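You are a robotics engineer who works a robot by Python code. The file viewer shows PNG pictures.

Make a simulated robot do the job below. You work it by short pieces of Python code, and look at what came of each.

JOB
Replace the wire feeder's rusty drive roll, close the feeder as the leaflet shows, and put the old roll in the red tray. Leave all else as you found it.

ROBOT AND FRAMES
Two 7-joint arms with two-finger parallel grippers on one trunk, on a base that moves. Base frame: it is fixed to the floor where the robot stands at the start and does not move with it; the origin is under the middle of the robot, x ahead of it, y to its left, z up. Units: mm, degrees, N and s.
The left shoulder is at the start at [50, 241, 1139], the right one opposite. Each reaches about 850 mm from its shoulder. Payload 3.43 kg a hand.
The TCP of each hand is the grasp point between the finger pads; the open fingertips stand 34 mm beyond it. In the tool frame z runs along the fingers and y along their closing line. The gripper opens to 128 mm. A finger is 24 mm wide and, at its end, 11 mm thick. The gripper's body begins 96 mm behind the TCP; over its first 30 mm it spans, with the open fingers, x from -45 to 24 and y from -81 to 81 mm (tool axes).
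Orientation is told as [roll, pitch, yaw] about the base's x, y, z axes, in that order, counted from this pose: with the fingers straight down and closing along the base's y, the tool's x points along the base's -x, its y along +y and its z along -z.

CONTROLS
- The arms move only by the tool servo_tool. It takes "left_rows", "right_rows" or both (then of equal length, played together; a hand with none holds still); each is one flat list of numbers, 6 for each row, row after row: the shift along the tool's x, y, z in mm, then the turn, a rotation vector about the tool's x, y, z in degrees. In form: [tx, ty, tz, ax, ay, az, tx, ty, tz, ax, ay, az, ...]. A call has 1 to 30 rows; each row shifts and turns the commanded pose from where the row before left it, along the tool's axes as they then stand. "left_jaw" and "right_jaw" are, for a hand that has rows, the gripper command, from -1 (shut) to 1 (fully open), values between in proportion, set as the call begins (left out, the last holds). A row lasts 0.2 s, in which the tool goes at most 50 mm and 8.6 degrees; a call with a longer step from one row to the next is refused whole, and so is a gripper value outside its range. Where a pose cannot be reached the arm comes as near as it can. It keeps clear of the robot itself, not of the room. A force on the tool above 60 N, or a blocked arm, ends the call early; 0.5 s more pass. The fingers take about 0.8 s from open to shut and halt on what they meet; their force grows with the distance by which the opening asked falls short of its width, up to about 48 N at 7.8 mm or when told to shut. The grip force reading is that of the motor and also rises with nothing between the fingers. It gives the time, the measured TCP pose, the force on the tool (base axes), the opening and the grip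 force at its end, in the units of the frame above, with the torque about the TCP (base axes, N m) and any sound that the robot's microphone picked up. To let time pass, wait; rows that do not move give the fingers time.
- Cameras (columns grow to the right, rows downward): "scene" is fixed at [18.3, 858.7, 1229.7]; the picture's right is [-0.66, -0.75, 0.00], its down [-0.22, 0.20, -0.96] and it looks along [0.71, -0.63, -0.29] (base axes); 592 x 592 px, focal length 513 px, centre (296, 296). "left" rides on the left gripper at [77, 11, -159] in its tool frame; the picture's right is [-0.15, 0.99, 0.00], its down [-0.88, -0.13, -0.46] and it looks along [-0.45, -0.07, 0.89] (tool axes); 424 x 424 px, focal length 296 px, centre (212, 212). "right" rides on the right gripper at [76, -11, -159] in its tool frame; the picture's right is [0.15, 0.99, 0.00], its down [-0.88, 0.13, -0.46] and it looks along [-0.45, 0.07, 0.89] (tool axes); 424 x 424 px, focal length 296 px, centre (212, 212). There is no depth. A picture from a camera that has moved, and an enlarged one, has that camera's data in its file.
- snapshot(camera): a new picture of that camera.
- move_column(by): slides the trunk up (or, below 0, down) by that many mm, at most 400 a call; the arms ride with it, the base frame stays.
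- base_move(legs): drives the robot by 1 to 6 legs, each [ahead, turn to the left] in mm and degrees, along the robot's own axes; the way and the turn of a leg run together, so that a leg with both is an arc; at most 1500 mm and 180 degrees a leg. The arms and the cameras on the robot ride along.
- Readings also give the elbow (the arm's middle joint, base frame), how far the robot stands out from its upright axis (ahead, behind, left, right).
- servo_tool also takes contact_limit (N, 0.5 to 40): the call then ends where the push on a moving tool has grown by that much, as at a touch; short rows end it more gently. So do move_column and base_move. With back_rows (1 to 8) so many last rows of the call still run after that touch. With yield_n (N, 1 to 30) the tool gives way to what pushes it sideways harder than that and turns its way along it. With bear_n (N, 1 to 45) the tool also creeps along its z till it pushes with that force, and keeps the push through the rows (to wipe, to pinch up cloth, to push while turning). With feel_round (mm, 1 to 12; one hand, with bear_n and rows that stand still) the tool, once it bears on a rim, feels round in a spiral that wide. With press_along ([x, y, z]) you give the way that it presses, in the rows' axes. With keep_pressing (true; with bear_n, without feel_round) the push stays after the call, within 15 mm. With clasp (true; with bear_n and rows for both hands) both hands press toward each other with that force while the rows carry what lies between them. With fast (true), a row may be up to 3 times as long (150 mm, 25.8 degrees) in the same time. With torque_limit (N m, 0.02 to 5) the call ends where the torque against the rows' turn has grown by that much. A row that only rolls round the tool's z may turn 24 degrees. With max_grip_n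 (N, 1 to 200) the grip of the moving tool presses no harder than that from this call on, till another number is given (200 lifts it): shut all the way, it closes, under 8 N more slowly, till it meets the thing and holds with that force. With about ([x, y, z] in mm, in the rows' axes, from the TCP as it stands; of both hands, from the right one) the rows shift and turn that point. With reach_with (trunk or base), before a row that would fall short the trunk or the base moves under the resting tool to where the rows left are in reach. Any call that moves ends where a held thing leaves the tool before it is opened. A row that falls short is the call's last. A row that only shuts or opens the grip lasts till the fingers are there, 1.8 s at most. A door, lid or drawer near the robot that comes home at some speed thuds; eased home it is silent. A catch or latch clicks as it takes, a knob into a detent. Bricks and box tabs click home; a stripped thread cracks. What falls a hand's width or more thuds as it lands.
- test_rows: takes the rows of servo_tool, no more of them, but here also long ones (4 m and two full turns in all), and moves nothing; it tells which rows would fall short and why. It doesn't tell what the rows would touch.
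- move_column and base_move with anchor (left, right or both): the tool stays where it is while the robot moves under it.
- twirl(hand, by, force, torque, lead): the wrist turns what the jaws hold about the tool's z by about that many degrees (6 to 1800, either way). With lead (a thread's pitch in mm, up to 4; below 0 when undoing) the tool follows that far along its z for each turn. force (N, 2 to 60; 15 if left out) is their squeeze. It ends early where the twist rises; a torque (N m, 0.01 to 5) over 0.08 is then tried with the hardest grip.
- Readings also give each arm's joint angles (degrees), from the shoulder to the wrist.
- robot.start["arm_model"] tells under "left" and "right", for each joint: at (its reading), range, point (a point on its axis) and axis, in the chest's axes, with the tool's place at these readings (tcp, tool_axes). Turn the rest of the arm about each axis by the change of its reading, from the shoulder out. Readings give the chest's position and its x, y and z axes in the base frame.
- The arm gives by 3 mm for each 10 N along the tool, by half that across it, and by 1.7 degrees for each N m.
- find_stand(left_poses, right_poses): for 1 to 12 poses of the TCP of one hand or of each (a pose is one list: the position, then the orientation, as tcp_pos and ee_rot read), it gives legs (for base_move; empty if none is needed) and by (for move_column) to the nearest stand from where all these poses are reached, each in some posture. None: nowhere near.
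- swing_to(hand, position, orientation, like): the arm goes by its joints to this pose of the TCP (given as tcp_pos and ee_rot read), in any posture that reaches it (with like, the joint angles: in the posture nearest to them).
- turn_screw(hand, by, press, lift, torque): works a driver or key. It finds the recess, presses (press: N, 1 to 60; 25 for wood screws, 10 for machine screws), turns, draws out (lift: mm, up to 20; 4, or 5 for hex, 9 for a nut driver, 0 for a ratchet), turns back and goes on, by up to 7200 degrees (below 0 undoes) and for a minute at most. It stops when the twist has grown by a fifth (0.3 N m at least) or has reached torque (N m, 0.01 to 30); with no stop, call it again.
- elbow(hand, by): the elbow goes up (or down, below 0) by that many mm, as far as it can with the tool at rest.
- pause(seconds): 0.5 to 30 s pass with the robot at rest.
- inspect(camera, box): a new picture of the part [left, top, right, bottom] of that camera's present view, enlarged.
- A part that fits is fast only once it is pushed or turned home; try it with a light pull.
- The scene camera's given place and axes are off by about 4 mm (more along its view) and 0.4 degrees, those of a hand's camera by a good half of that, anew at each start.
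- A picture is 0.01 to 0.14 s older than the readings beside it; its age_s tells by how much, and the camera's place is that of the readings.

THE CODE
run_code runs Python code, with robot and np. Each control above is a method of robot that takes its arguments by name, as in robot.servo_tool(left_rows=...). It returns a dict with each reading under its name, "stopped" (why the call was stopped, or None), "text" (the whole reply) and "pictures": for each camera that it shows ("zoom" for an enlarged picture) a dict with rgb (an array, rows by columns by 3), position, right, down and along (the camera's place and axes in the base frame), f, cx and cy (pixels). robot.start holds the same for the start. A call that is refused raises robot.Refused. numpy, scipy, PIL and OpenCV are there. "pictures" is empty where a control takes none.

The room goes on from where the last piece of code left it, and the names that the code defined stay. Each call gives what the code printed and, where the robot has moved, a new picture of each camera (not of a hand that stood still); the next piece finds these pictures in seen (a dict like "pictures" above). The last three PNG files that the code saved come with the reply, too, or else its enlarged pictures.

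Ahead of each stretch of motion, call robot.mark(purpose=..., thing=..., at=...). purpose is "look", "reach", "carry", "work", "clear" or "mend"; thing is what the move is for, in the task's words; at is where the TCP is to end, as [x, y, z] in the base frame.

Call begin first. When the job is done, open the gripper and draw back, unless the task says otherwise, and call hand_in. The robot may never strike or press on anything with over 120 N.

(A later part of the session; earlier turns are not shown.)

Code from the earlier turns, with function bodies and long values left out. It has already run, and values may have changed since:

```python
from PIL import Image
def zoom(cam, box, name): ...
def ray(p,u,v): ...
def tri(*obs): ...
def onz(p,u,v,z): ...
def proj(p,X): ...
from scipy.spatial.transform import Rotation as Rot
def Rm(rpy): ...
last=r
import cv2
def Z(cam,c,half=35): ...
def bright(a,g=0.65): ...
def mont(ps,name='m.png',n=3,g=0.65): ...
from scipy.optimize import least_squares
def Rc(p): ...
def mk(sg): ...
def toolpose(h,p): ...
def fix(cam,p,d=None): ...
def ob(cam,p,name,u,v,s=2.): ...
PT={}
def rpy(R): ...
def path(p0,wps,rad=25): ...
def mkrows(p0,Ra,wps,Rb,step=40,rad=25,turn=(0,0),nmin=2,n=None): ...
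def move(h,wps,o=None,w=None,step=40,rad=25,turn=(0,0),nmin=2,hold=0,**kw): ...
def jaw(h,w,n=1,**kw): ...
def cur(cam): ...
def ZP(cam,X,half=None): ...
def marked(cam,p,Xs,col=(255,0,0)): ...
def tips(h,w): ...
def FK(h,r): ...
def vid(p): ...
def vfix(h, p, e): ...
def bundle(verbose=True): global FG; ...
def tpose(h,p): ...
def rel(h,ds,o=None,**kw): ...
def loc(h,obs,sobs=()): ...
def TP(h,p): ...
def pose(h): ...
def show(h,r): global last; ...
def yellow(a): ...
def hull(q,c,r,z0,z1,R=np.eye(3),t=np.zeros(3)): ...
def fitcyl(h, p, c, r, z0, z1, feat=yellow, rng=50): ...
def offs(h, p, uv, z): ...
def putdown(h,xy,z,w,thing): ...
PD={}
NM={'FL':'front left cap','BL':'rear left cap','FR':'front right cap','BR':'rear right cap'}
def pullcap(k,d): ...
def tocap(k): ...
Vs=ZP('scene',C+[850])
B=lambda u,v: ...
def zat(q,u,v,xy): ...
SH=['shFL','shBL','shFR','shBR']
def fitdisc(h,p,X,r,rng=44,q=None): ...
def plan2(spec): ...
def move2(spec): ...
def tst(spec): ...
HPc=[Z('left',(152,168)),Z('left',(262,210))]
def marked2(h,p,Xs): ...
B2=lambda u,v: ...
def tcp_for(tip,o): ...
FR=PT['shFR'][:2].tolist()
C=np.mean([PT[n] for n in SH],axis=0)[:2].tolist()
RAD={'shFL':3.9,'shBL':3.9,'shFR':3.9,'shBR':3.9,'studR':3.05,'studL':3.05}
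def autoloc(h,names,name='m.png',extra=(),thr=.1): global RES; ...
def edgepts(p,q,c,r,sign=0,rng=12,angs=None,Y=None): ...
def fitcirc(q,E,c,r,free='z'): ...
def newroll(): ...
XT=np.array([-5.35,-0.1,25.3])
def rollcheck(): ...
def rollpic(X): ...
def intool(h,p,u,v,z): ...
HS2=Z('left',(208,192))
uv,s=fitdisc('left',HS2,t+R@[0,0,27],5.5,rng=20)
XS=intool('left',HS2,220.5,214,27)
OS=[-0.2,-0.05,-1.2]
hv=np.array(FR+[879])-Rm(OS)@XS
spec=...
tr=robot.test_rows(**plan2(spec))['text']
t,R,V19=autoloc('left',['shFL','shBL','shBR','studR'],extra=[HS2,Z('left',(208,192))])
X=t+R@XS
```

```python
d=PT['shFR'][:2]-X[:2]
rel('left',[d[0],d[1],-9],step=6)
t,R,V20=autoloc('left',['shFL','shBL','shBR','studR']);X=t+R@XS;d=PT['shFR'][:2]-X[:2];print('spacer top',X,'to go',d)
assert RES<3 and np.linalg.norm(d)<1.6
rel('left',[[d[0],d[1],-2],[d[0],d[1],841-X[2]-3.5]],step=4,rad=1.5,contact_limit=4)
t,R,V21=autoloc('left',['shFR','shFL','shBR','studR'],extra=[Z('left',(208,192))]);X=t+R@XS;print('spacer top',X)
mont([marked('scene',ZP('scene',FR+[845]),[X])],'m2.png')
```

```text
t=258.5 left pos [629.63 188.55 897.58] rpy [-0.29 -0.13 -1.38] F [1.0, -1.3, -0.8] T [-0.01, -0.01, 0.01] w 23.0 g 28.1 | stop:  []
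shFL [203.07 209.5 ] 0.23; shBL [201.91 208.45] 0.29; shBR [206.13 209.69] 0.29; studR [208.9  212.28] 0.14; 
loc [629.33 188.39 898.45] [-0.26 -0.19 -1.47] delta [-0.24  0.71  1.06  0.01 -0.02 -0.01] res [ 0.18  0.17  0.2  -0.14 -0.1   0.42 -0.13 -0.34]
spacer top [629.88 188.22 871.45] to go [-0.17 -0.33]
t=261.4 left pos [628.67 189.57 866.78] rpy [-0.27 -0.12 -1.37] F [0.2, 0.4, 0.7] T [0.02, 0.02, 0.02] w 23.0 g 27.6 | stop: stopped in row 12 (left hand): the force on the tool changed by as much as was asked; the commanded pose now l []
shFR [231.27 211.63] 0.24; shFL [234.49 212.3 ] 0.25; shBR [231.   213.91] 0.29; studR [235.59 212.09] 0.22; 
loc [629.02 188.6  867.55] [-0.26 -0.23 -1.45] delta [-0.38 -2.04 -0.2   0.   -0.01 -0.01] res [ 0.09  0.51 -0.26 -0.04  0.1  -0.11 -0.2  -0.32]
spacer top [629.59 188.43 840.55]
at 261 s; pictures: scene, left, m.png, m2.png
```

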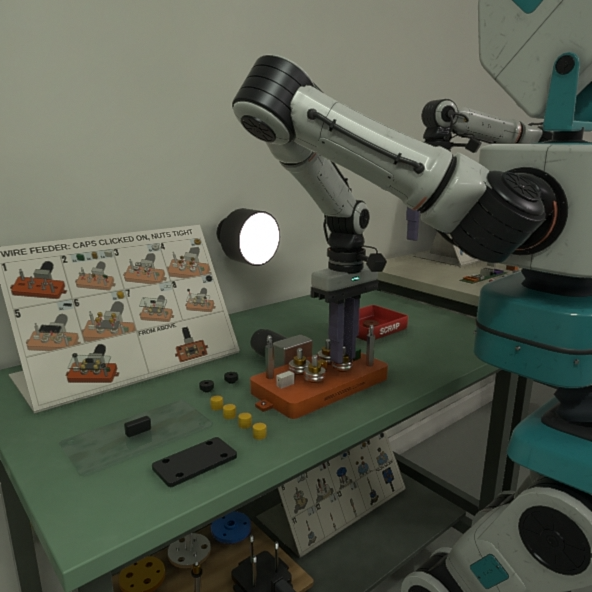

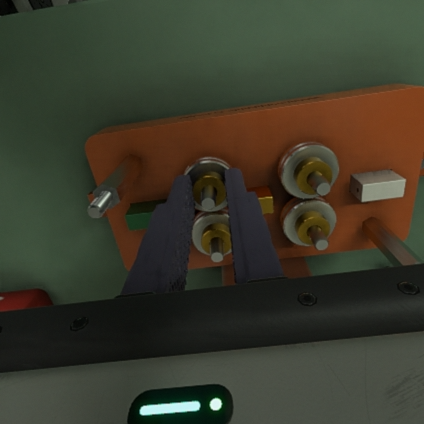

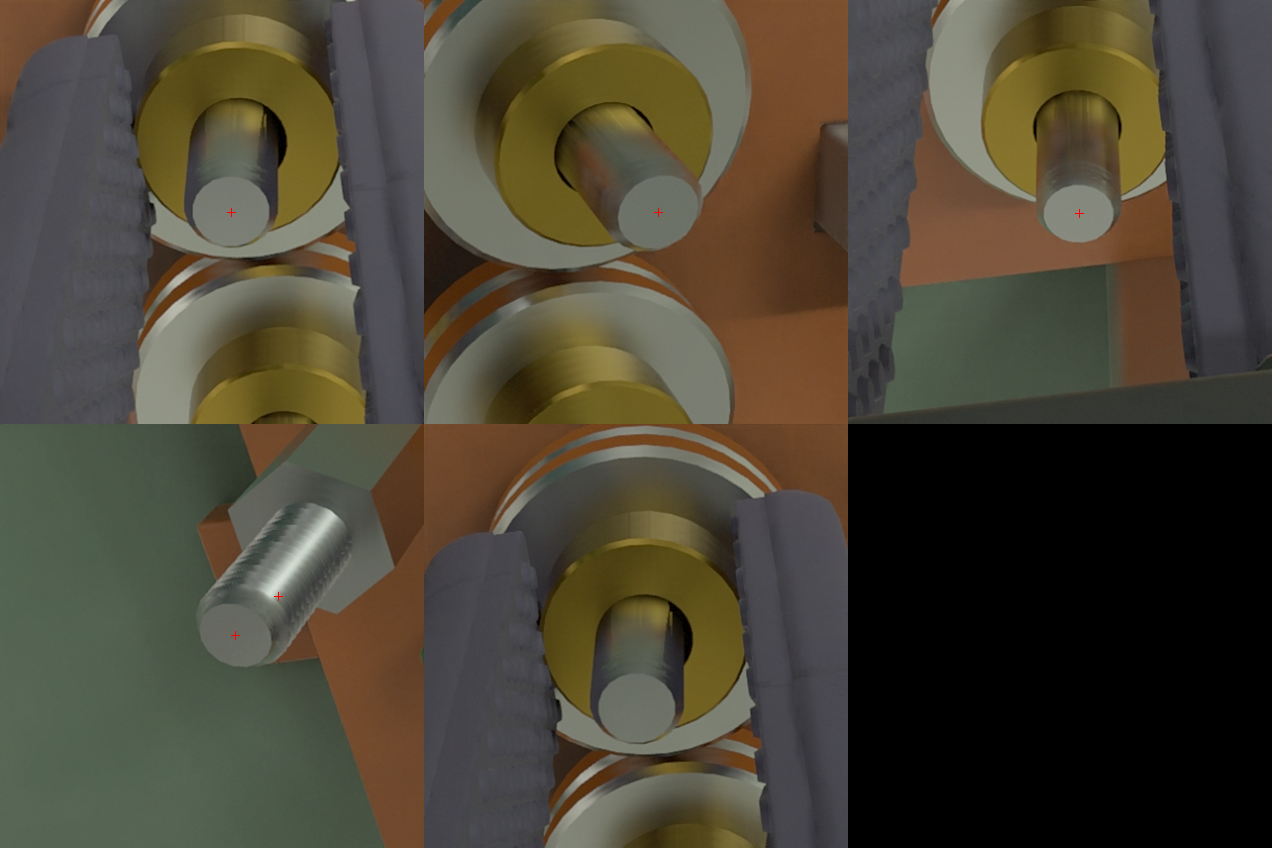

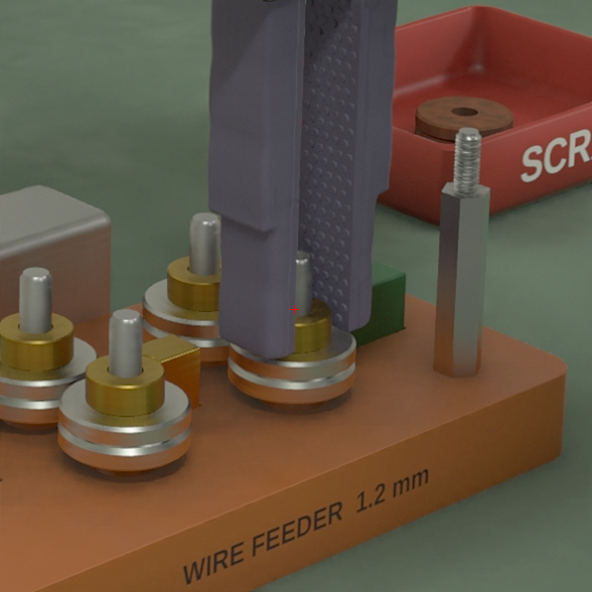

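```python
robot.mark(purpose='clear',thing='spacer',at=FR+[935])
jaw('left',36)
rel('left',[0,0,68],step=30)
tp_,Rp=PD['black plate'];OP=rpy(Rp).tolist();print(tp_,OP)
robot.mark(purpose='reach',thing='black plate',at=tp_.round(1).tolist())
move('left',[[620,300,945],[594.5,534.5,910],[594.5,534.5,835]],OP,w=128,rad=40)
ya=np.radians(-1.7);ex=np.array([np.cos(ya),np.sin(ya),0]);ey=np.array([-np.sin(ya),np.cos(ya),0])
HO={'shFL':(-20.76,35.9),'shBL':(20.76,35.9),'shFR':(-20.76,-35.9),'shBR':(20.76,-35.9)}
hs=[np.array([594.5,534.5,788])+ex*HO[n][0]+ey*HO[n][1] for n in SH]
V22=[ZP('left',X) for X in hs]
mont([marked('left',p,hs) for p in V22],n=2,g=.5)
```

```text
t=262.1 left pos [628.63 189.57 866.78] rpy [-0.27 -0.12 -1.37] F [-0.04, -0.16, 0.15] T [0.01, 0.04, 0.05] w 35.8 g 0.1 | stop:  []
t=263.2 left pos [628.95 188.08 934.64] rpy [-0.32 -0.19 -1.39] F [-0.3, 0.7, 0.0] T [0.02, -0.01, -0.05] w 35.8 g 0.0 | stop:  []
[594.88 535.33 816.03] [0.18914827062326023, 0.017531861766361706, -1.7516558107237437]
t=266.4 left pos [592.37 534.51 835.06] rpy [ 0.12  0.14 -1.55] F [0.4, -0.1, 1.4] T [0.0, 0.0, 0.01] w 127.9 g 0.0 | stop:  []
at 266 s; pictures: scene, left, m.png
```

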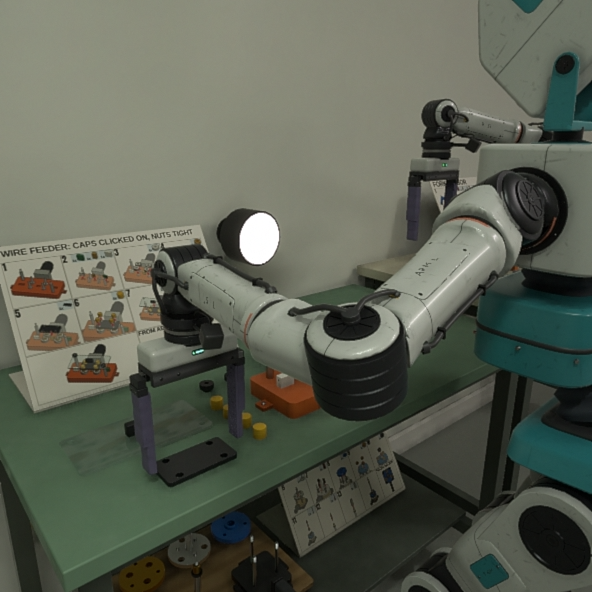

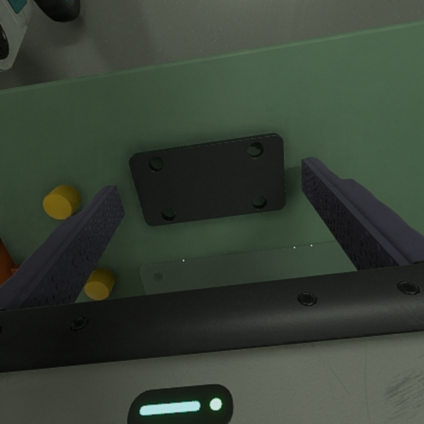

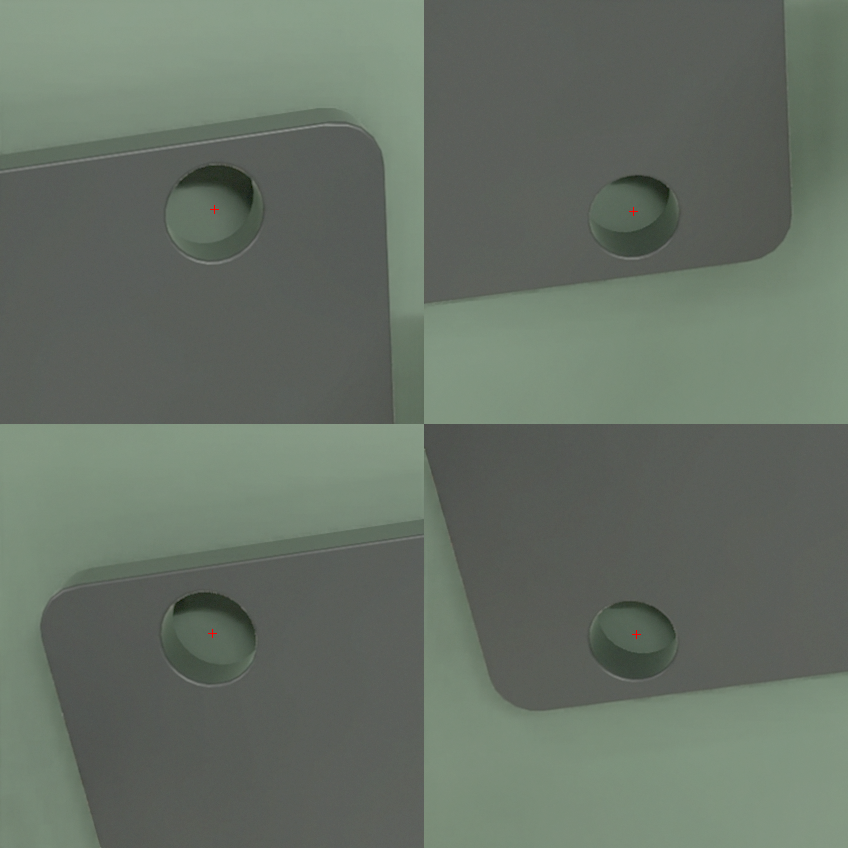

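```python
Cc=np.mean([PT[n] for n in SH],axis=0);REL={n:np.r_[(PT[n]-Cc)[:2],0] for n in SH}
def fitplate(ps,uvs,c0):
    def res(x):
        Q=Rot.from_euler('z',x[3],degrees=True).as_matrix()
        return np.concatenate([proj(TP('left',p),x[:3]+Q@REL[n])-uv for p,n,uv in zip(ps,SH,uvs)])
    s=least_squares(res,list(c0)+[0]);print('plate',s.x,s.fun);return s.x
x=fitplate(V22,[(214.5,213.5),(211,217.5),(208.5,215.5),(209,217)],[594.5,534.5,788])
t,R=toolpose('left',V22[0]);d=x[:3]+[0,0,28.2]-t;print(d,rpy(R),last['left_elbow'],last['left_joint angles'])
assert np.linalg.norm(d[:2])<5 and -22<d[2]<-16
rel('left',[[d[0],d[1],d[2]+8],d],w=124,step=8,contact_limit=3)
jaw('left',0,max_grip_n=30)
HPd=[Z('left',c) for c in[(258,153),(262,210),(152,168),(165,222)]]
mont(HPd+HPc,g=.5)
```

```text
plate [594.49 534.34 789.87  -0.15] [ 0.24  0.14 -0.39 -0.41  0.1  -0.37  0.04  0.66]
[  2.2   -0.2  -18.35] [ 0.18  0.11 -1.61] [294.7, 537.2, 1046.9] [-30.3, 68.8, 33.2, 106.4, 72.7, -96.2, 2.3]
t=267.5 left pos [594.05 534.97 816.65] rpy [ 0.07  0.19 -1.53] F [0.2, 0.5, 0.1] T [0.0, 0.02, 0.0] w 123.6 g 0.1 | stop:  []
t=268.6 left pos [594.86 534.42 816.38] rpy [ 0.07  0.18 -1.54] F [-0.16, 0.08, 0.1] T [0.03, 0.05, -0.04] w 111.7 g 27.0 | stop:  []
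at 269 s; pictures: scene, left, m.png
```

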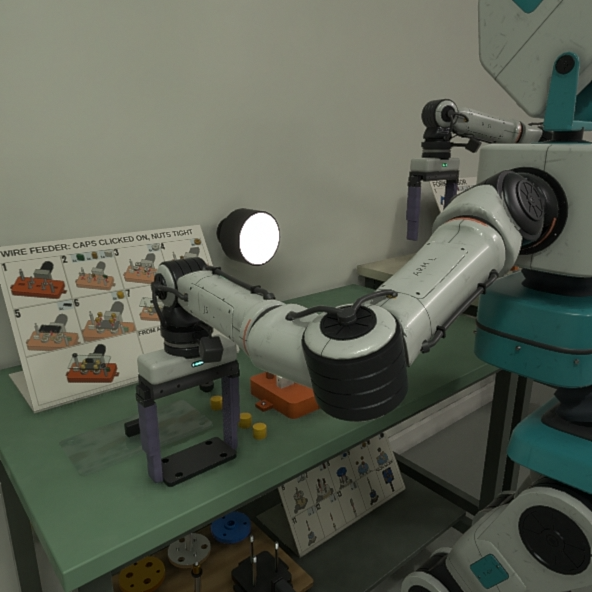

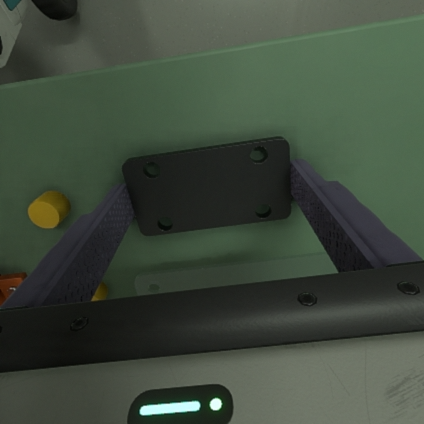

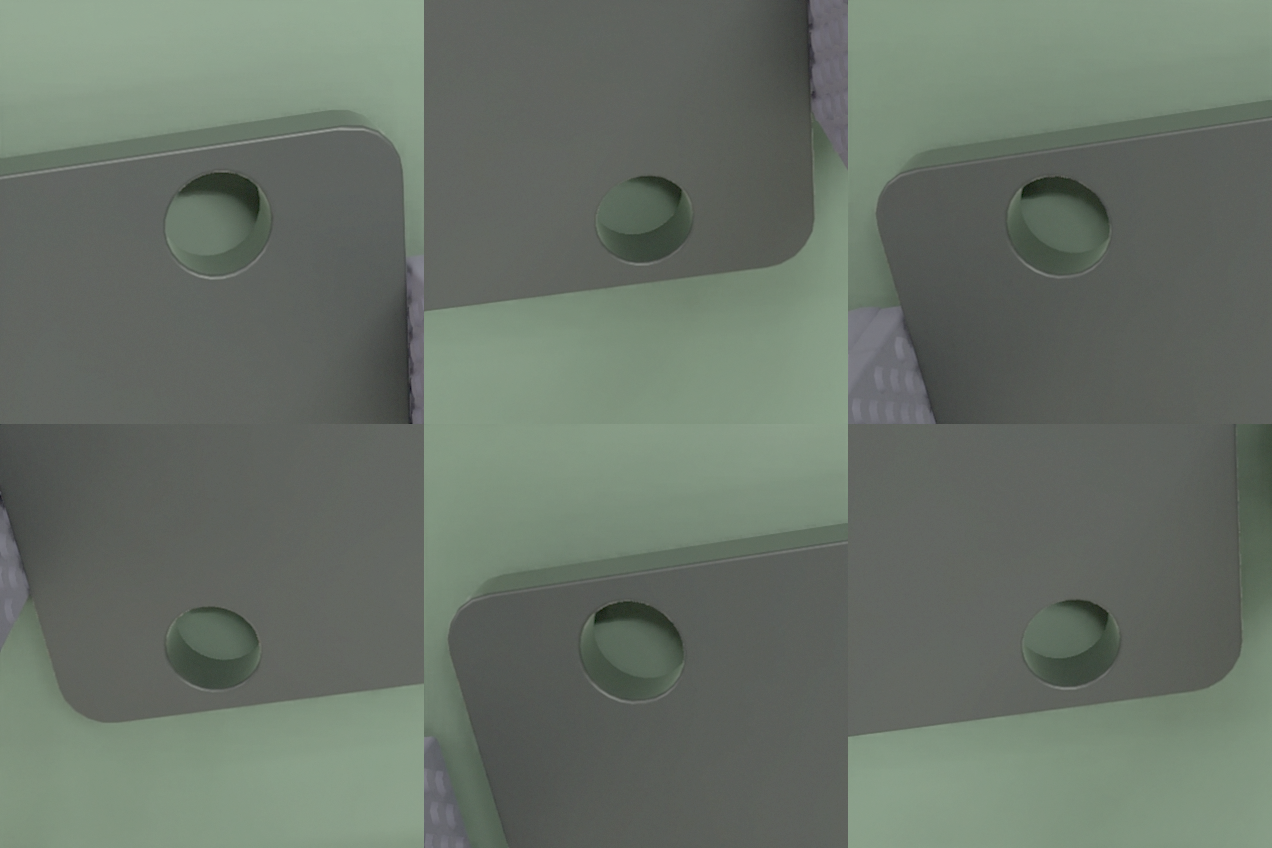

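```python
x=fitplate(HPd,[(218,225),(220.5,220.5),(210.5,227),(213,224.5)],[594.5,534.5,788])
t,R=toolpose('left',HPd[0]);XP=R.T@(x[:3]-t);OP=rpy(R)-[0,0,x[3]];OP[:2]=rpy(pose('left')[1])[:2];print(XP,OP)
hv=np.array(C+[879])-Rm(OP)@XP
robot.mark(purpose='carry',thing='black plate',at=C+[876.5])
t,R=pose('left')
move('left',[[t[0],t[1],900],[615,400,952],[hv[0],hv[1],952],hv],OP,rad=30)
t,R,V23=autoloc('left',['studR','screwL'],extra=[ZP('left',PT[n]) for n in SH],thr=.0);X=t+R@XP;print('plate top',X,'to go',C-X[:2],OP-rpy(R))
V23s=ZP('scene',C+[860])
mont([marked('scene',V23s,[X+REL[n] for n in SH])],'m2.png')
```

```text
plate [595.77 534.69 787.72  -0.09] [ 0.13  0.01 -0.29 -0.26  0.2  -0.27 -0.08  0.55]
[-0.79 -0.09 29.07] [ 0.07  0.18 -1.48]
t=272.0 left pos [650.96 224.11 907.97] rpy [ 0.08  0.21 -1.52] F [-0.2, -0.3, -1.4] T [0.01, 0.02, -0.05] w 111.7 g 26.9 | stop:  []
studR [207.18 215.07] 0.11; screwL [212.5  220.41] 0.1; 
loc [650.23 223.92 908.78] [ 0.05  0.32 -1.4 ] delta [-0.39  0.44 -0.69 -0.04  0.08  0.16] res [ 0.19  0.86 -0.2  -1.47]
plate top [650.86 223.84 879.7 ] to go [ 0.54 -0.61] [ 0.02 -0.14 -0.08]
at 272 s; pictures: scene, left, m.png, m2.png
```

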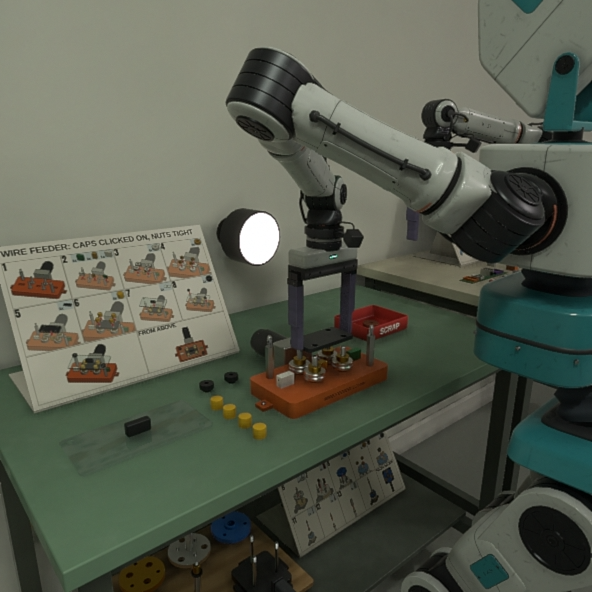

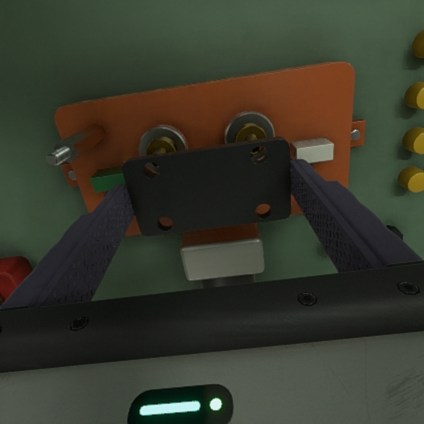

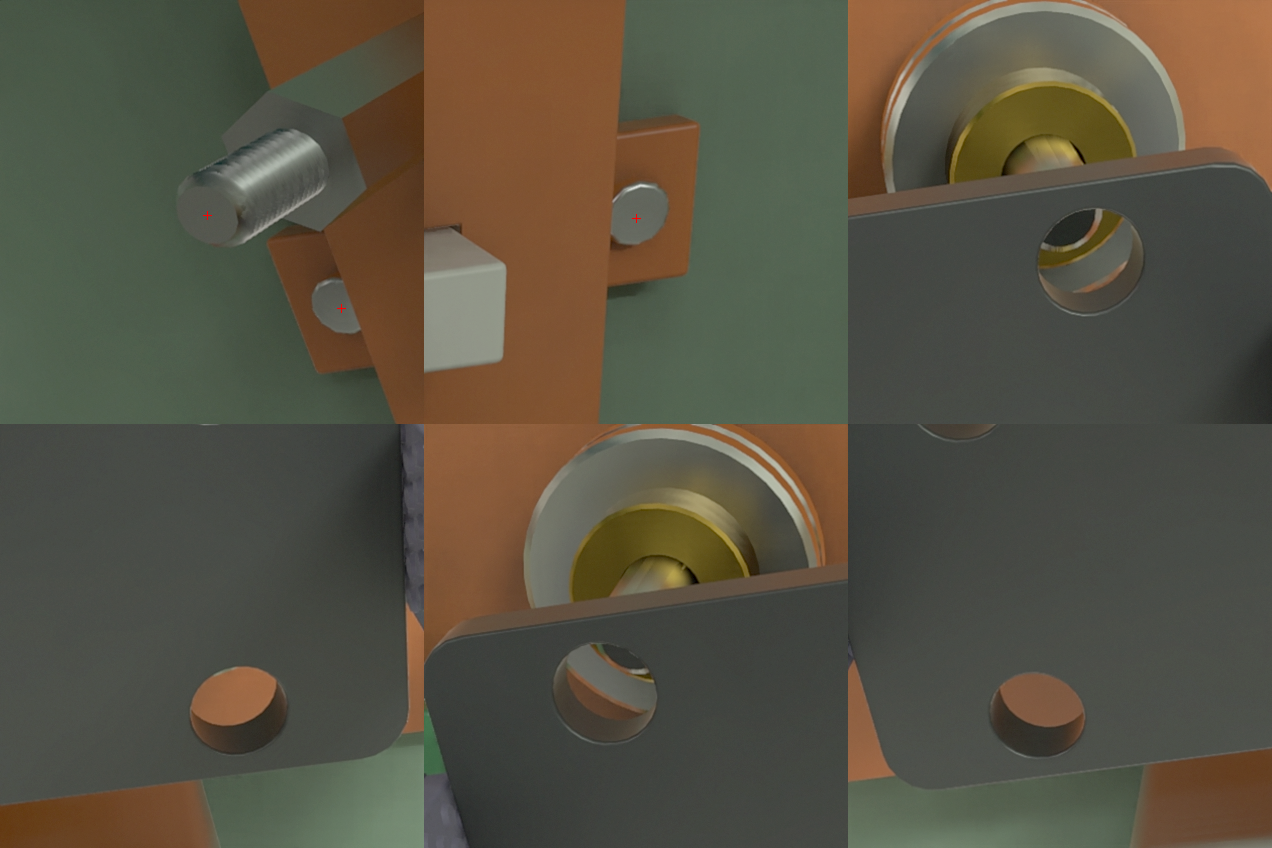

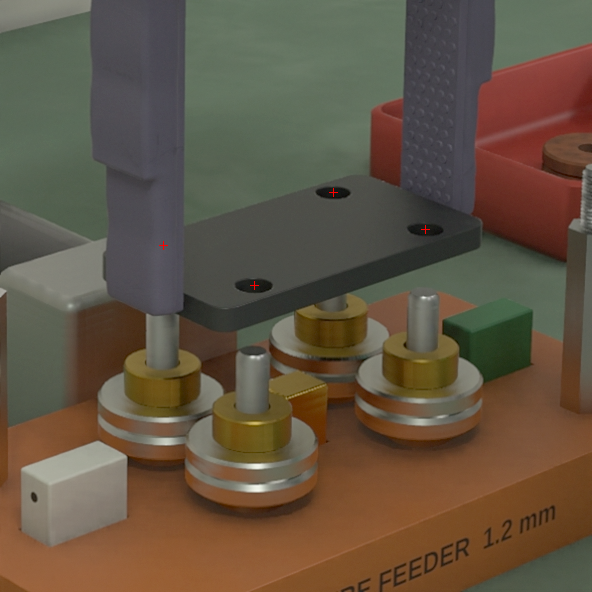

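```python
pFL=ZP('left',PT['shFL'])
t,R=loc('left',[(V23[0],'studR',207.2,215),(V23[1],'screwL',214.5,213.5),(pFL,'shFL',216,214)]);X=t+R@XP;d=C-X[:2];print(X,d,OP-rpy(R))
assert np.linalg.norm(d)<2
rel('left',[d[0],d[1],868-X[2]],step=7)
V24=[ZP('left',PT[n]) for n in['shFL','shFR','studR','screwL']]
print([fitdisc('left',p,PT[n],RAD[n]) for p,n in zip(V24,['shFL','shFR','studR','screwL'])])
mont([marked('left',p,[PT[n] for n in RAD]) for p in V24],n=2)
```

```text
loc [650.57 223.53 908.53] [ 0.1   0.24 -1.53] delta [-0.05  0.05 -0.93  0.02  0.    0.03] res [ 0.33  0.17  0.32  0.   -0.62 -0.29]
[651.24 223.47 879.46] [ 0.16 -0.24] [-0.03 -0.07  0.05]
t=272.8 left pos [650.2  224.71 897.36] rpy [ 0.08  0.19 -1.53] F [-0.3, 0.0, -1.3] T [0.0, -0.03, 0.01] w 111.7 g 27.3 | stop:  []
[(array([221.09, 210.39]), np.float64(0.0040917722462603945)), (array([261.04, 177.73]), np.float64(0.03824359058775234)), (array([215.4 , 205.86]), np.float64(0.0852743159686715)), (array([214.25, 209.56]), np.float64(0.09910276648794847))]
at 273 s; pictures: scene, left, m.png
```

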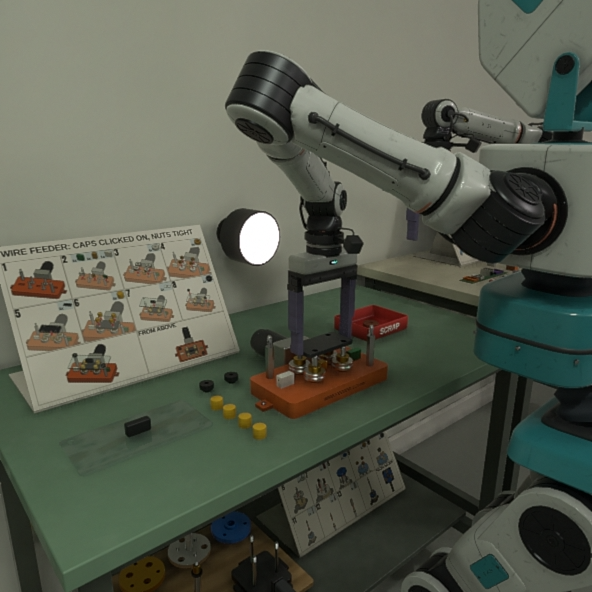

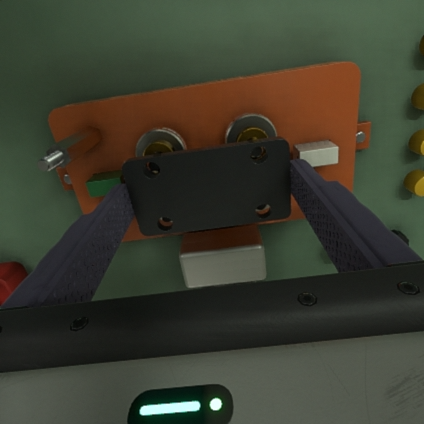

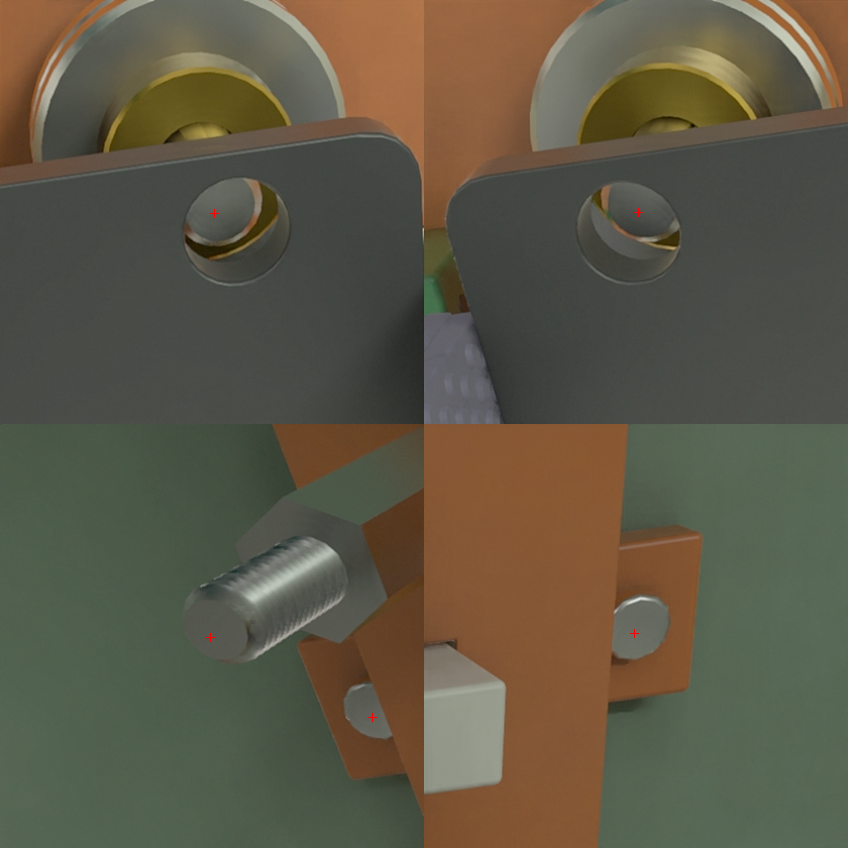

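```python
t,R=loc('left',[(V24[0],'shFL',220,206),(V24[1],'shFR',220,205),(V24[2],'studR',216,205.5),(V24[3],'screwL',216,203.5)]);X=t+R@XP;d=C-X[:2];print(X,d,OP-rpy(R))
assert np.linalg.norm(d)<1.5
rel('left',[[d[0],d[1],-2],[d[0],d[1],848.3-X[2]-3.5]],step=4,rad=1.5,contact_limit=5)
t,R,V25=autoloc('left',SH,thr=.08);X=t+R@XP;print('plate top',X)
mont([ZP('scene',C+[850]),Vs],'m2.png')
```

```text
loc [650.55 223.61 898.27] [ 0.02  0.21 -1.6 ] delta [ 0.68 -0.8   0.17 -0.02 -0.01 -0.02] res [ 0.47  0.34 -0.51  0.28  0.11 -0.31 -0.28 -0.14]
[651.23 223.51 869.2 ] [ 0.16 -0.28] [ 0.05 -0.04  0.12]
t=274.9 left pos [650.92 224.04 877.08] rpy [ 0.12  0.21 -1.56] F [0.8, -0.4, 0.6] T [0.01, 0.0, 0.04] w 111.7 g 27.3 | stop: stopped in row 8 (left hand): the force on the tool changed by as much as was asked; the commanded pose now li []
shFL [226.54 200.37] 0.17; shBL [223.15 203.62] 0.3; shFR [222.45 200.42] 0.19; shBR [217.92 198.45] 0.29; 
loc [651.13 223.2  877.31] [ 0.14  0.22 -1.54] delta [ 1.38 -1.34 -0.45 -0.02 -0.    0.04] res [-0.25 -0.14 -0.44 -0.46  0.05  0.27  0.47  0.54]
plate top [651.81 223.16 848.24]
at 275 s; pictures: scene, left, m.png, m2.png
```

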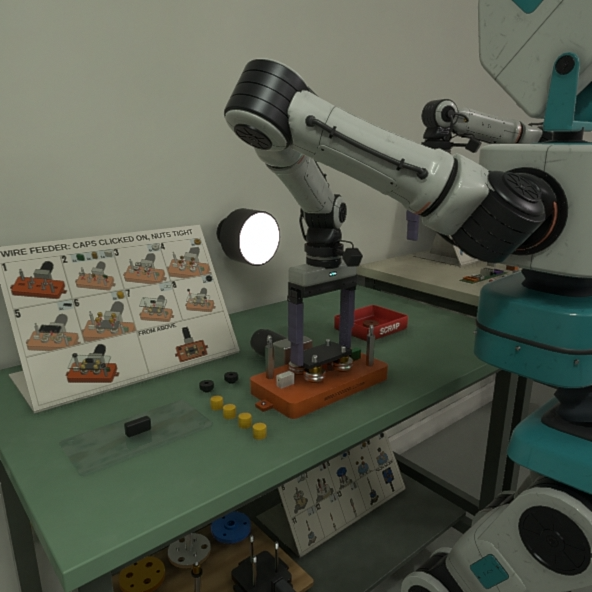

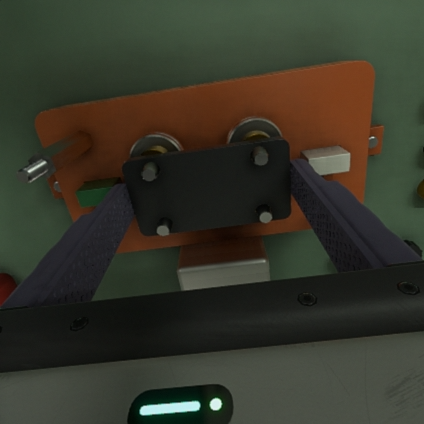

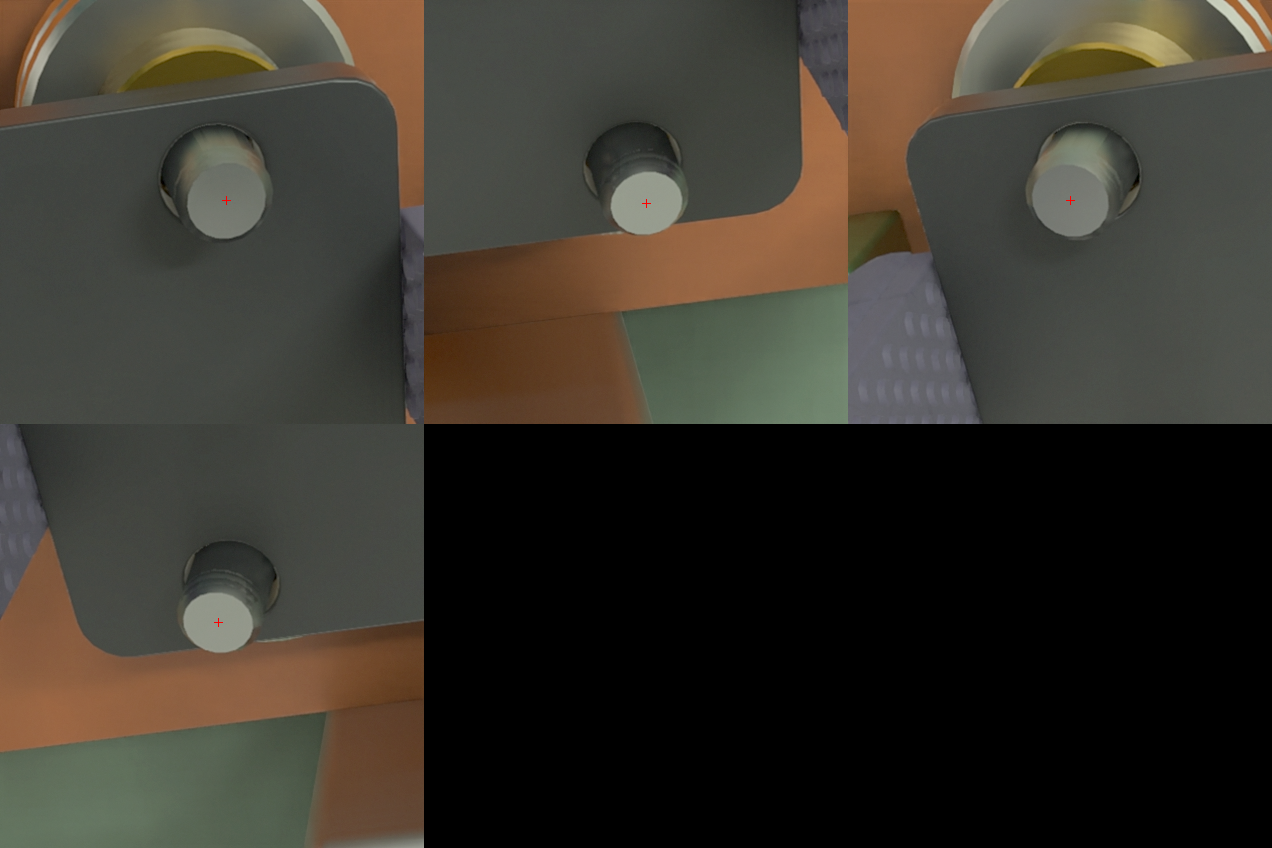

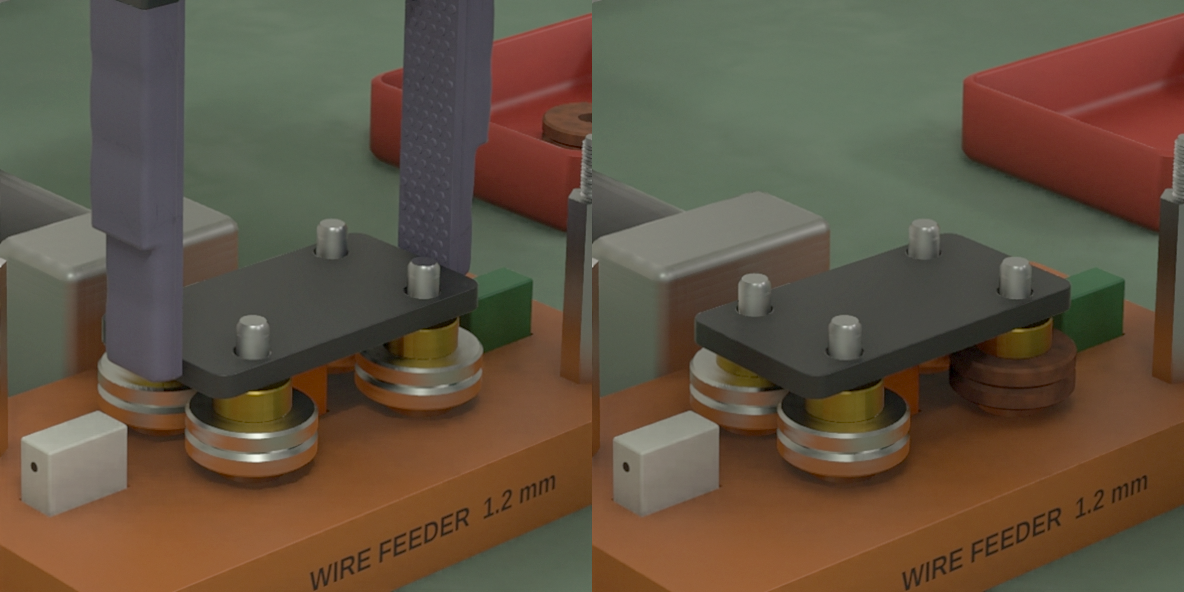

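```python
robot.mark(purpose='clear',thing='black plate',at=C+[920])
jaw('left',124)
rel('left',[0,0,42],step=26)
OC=[0,0,-1.5];XC={}
def getcap(k,w=None):
    xy=PD[NM[k]][0][:2].tolist()
    robot.mark(purpose='reach',thing=NM[k],at=np.round(xy+[820],1).tolist())
    t,R=pose('left')
    move('left',[[t[0],t[1],950],xy+[948],xy+[843]],OC,w=w,rad=30)
    p=ZP('left',xy+[799]);uv,s_,a=fitcyl('left',p,xy,11,781.8,798.3);d=offs('left',p,uv,798.3);print(uv,s_,d)
    mont([a],'m3.png')
    assert s_>.3 and np.linalg.norm(d[:2])<5
    rel('left',[[d[0],d[1],d[2]+32],[d[0],d[1],d[2]+21.7]],step=14,rad=5)
    jaw('left',0,max_grip_n=200)
    assert 19.5<last['left_width']<22.5
    p=Z('left',(208,192));t,R=toolpose('left',p);tb,Rb=pose('left');zt=(tb[2]-798.3+21.7)/2
    uv,s_,a=fitcyl('left',p,t[:2],11,t[2]-zt-16.5,t[2]-zt);XC[k]=intool('left',p,*uv,zt);print('cap in tool',XC[k],uv,s_)
    o=rpy(Rb);o[2]=-1.5
    sh=PT['sh'+k][:2].tolist();hv=np.array(sh+[887])-Rm(o)@XC[k]
    robot.mark(purpose='carry',thing=NM[k],at=np.round(sh+[888],1).tolist())
    move('left',[[tb[0],tb[1],952],[hv[0],hv[1],952],hv],o,rad=30)
    return a
def capcheck(k,names,extra=()):
    t,R,ps=autoloc('left',names,extra=[Z('left',(208,192))]+list(extra));X=t+R@XC[k];d=PT['sh'+k][:2]-X[:2];print('cap top',X,'to go',d)
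    p=ZP('scene',PT['cap'+k]);H,N=hull(fix('scene',p),X,11,X[2]-17,X[2]-.5)
    big=cv2.resize(bright(p['rgb'][190:390,196:396],.6),None,fx=4,fy=4,interpolation=cv2.INTER_CUBIC)
    for u,v in H[::2]: cv2.circle(big,(int((u-196)*4),int((v-190)*4)),1,(255,0,0),-1)
    Image.fromarray(big).save('m2.png')
    return X,d
a=getcap('BR',38)
X,d=capcheck('BR',['shFL','shBL','shFR','studR'],[a])
```

```text
t=275.7 left pos [651.85 224.36 876.97] rpy [ 0.1   0.22 -1.54] F [0.02, -0.26, -0.05] T [0.04, 0.01, -0.02] w 123.7 g 0.0 | stop:  []
t=276.5 left pos [651.26 224.4  918.8 ] rpy [ 0.1   0.19 -1.52] F [-0.6, 0.0, 0.6] T [0.0, 0.02, 0.0] w 123.7 g 0.0 | stop:  []
t=279.4 left pos [711.68 420.45 843.94] rpy [ 0.17 -0.08 -1.43] F [0.4, 0.1, -1.1] T [0.0, 0.06, 0.0] w 51.7 g 0.1 | stop:  []
[213.1 212.6] 0.8388216293815043 [ -1.2    0.78 -45.56]
t=280.5 left pos [708.87 421.16 819.92] rpy [ 0.17 -0.1  -1.34] F [-0.1, -0.4, 0.1] T [-0.03, 0.0, -0.05] w 39.7 g 0.2 | stop:  []
t=281.3 left pos [708.95 421.09 820.18] rpy [ 0.18 -0.13 -1.38] F [-0.11, -0.28, 0.15] T [0.0, 0.02, 0.0] w 20.9 g 47.8 | stop:  []
cap in tool [-0.74  0.32 21.79] [223.57 234.37] 0.48947749069126006
t=284.4 left pos [671.02 185.88 907.09] rpy [ 0.17 -0.09 -1.4 ] F [0.0, -0.5, 0.3] T [0.0, 0.0, 0.0] w 20.9 g 48.0 | stop:  []
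shFL [216.36 221.73] 0.27; shBL [216.22 220.45] 0.29; shFR [214.51 220.32] 0.21; studR [214.65 224.58] 0.14; 
loc [670.69 185.57 907.6 ] [ 0.18 -0.06 -1.43] delta [-0.94 -0.4  -0.51 -0.01 -0.02 -0.04] res [ 0.05  0.53 -0.07 -0.72  0.01  1.07 -0.08 -0.92]
cap top [671.46 185.94 885.81] to go [-0.19  0.83]
at 284 s; pictures: scene, left, m3.png, m.png, m2.png
```

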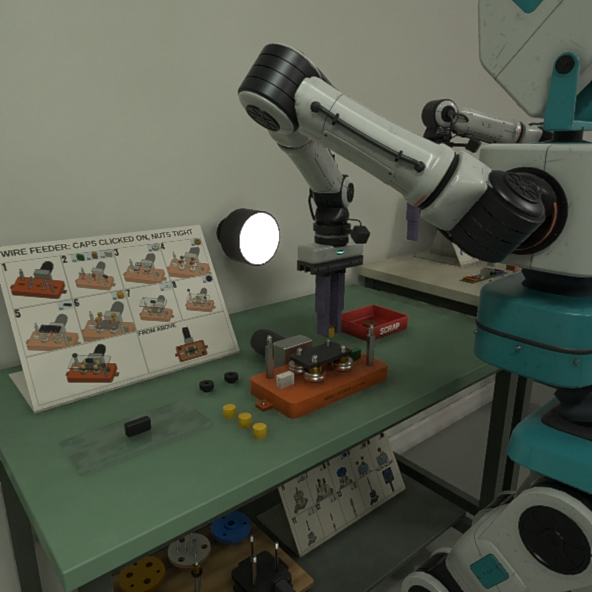

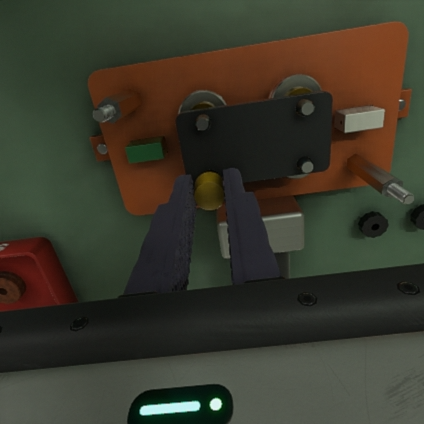

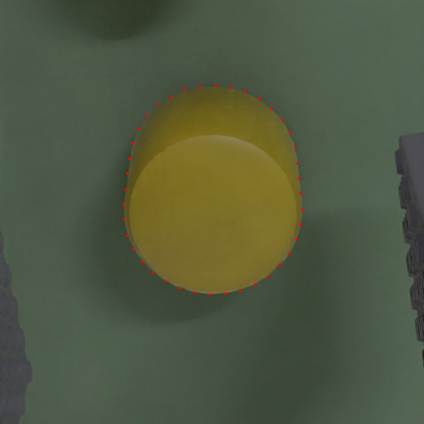

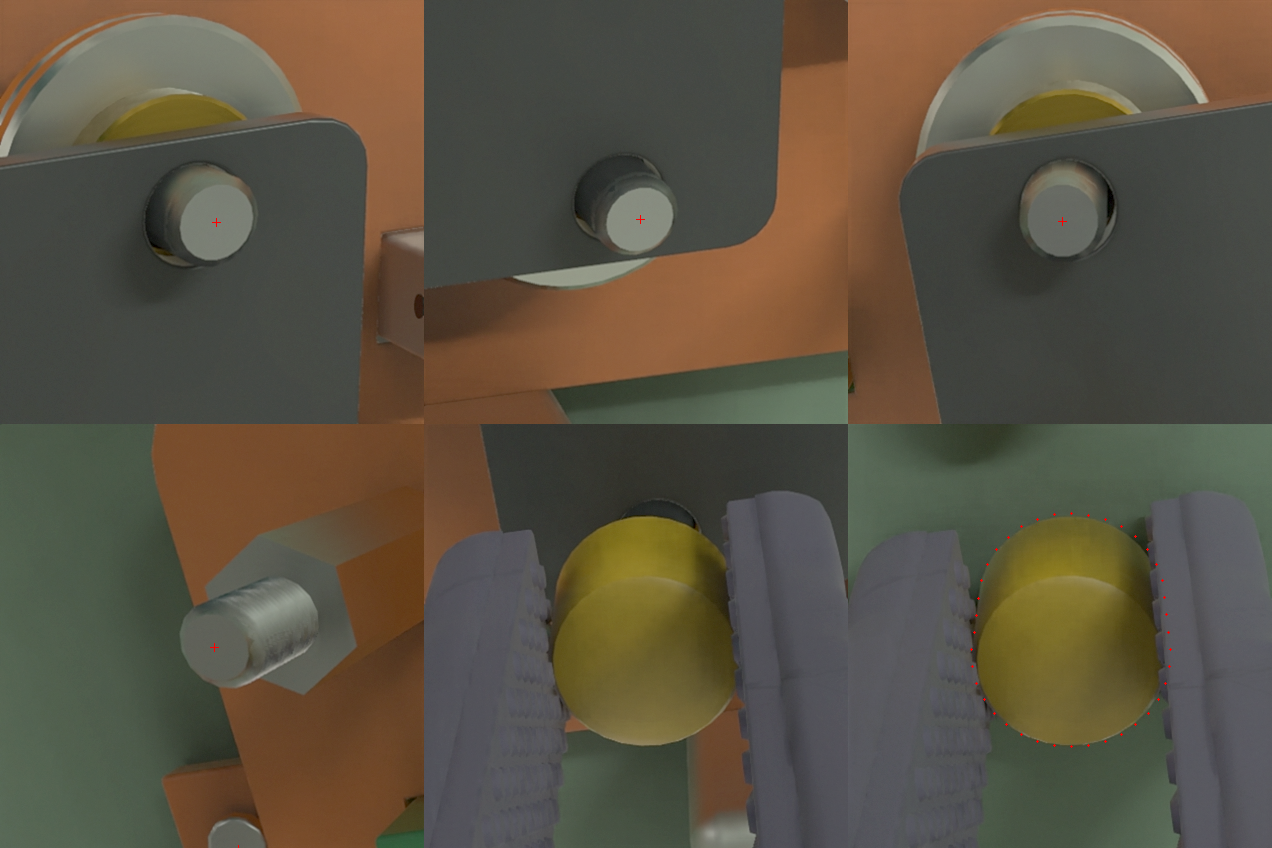

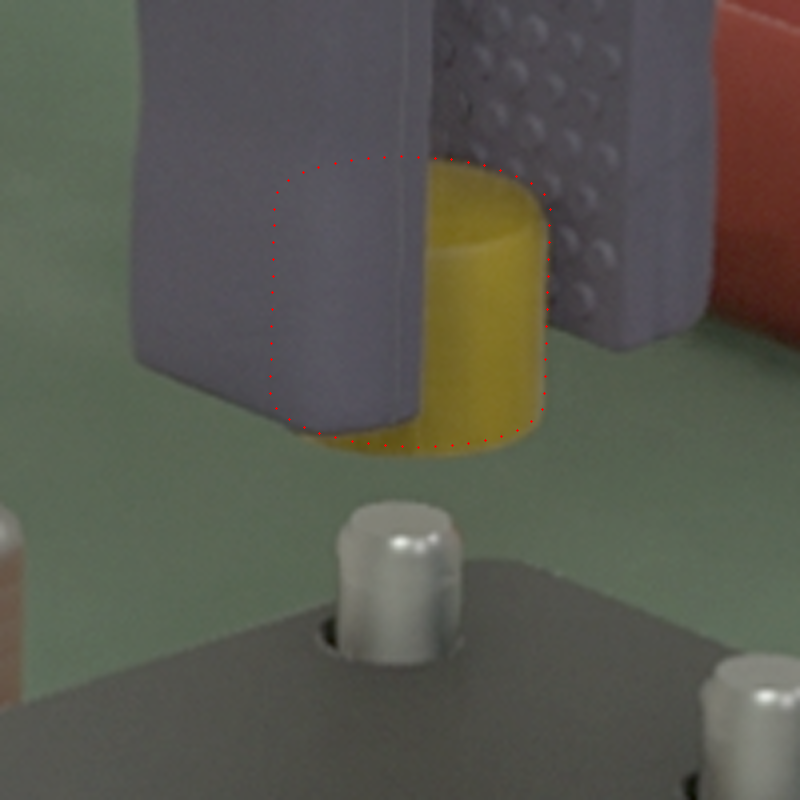

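```python
VIS={'BR':['shFL','shBL','shFR','studR'],'BL':['shFL','shFR','studL'],'FR':['shFL','studR','studL'],'FL':['studR','studL']}
def capalign(k):
    XC[k][1]=-0.05
    X,d=capcheck(k,VIS[k]);assert RES<3 and np.linalg.norm(d)<4
    rel('left',[d[0],d[1],879-X[2]],step=6)
    X,d=capcheck(k,VIS[k]);assert RES<3 and np.linalg.norm(d)<1.3
    return X,d
X,d=capalign('BR')
robot.mark(purpose='work',thing=NM['BR'],at=np.round(PT['shBR'][:2].tolist()+[888],1).tolist())
rel('left',[[d[0],d[1],-2],[d[0],d[1],866-X[2]-9]],step=3,rad=1.5,contact_limit=22)
X,d=capcheck('BR',VIS['BR'])
```

```text
shFL [216.31 221.77] 0.27; shBL [216.47 220.2 ] 0.29; shFR [214.6 220.3] 0.22; studR [214.72 224.47] 0.14; 
loc [670.7  185.55 907.61] [ 0.18 -0.05 -1.43] delta [-0.94 -0.41 -0.51 -0.01 -0.02 -0.04] res [ 0.17  0.39 -0.24 -0.56  0.    1.01 -0.04 -0.88]
cap top [671.45 185.55 885.82] to go [-0.19  1.22]
t=285.1 left pos [670.4  187.   900.84] rpy [ 0.19 -0.1  -1.42] F [0.0, 0.5, 0.0] T [0.01, -0.02, -0.02] w 20.9 g 47.8 | stop:  []
shFL [203.09 202.75] 0.26; shBL [208.13 202.46] 0.29; shFR [202.51 203.44] 0.22; studR [198.21 202.35] 0.14; 
loc [670.56 186.74 901.64] [ 0.21 -0.07 -1.43] delta [ 1.39  0.86 -0.39 -0.   -0.02  0.  ] res [-0.17  0.13  0.2  -0.5   0.06  0.91  0.1  -0.34]
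cap top [671.32 186.75 879.85] to go [-0.06  0.02]
t=287.9 left pos [669.62 187.25 887.98] rpy [ 0.15 -0.02 -1.45] F [-2.5, -1.5, 2.7] T [-0.01, 0.04, -0.03] w 20.9 g 48.5 | stop: stopped in row 10 (left hand): the force on the tool changed by as much as was asked; the commanded pose now l ['heard: snap']
shFL [215.48 206.89] 0.26; shBL [217.3  211.06] 0.29; shFR [217.99 206.32] 0.21; studR [221.83 208.71] 0.13; 
loc [669.64 186.72 888.89] [ 0.21  0.02 -1.46] delta [ 0.08 -0.66  0.86 -0.01  0.    0.05] res [-0.21 -0.36  0.23 -0.47  0.37  0.95 -0.37 -0.04]
cap top [670.37 186.73 867.1 ] to go [0.9  0.03]
at 288 s; pictures: scene, left, m.png, m2.png
```

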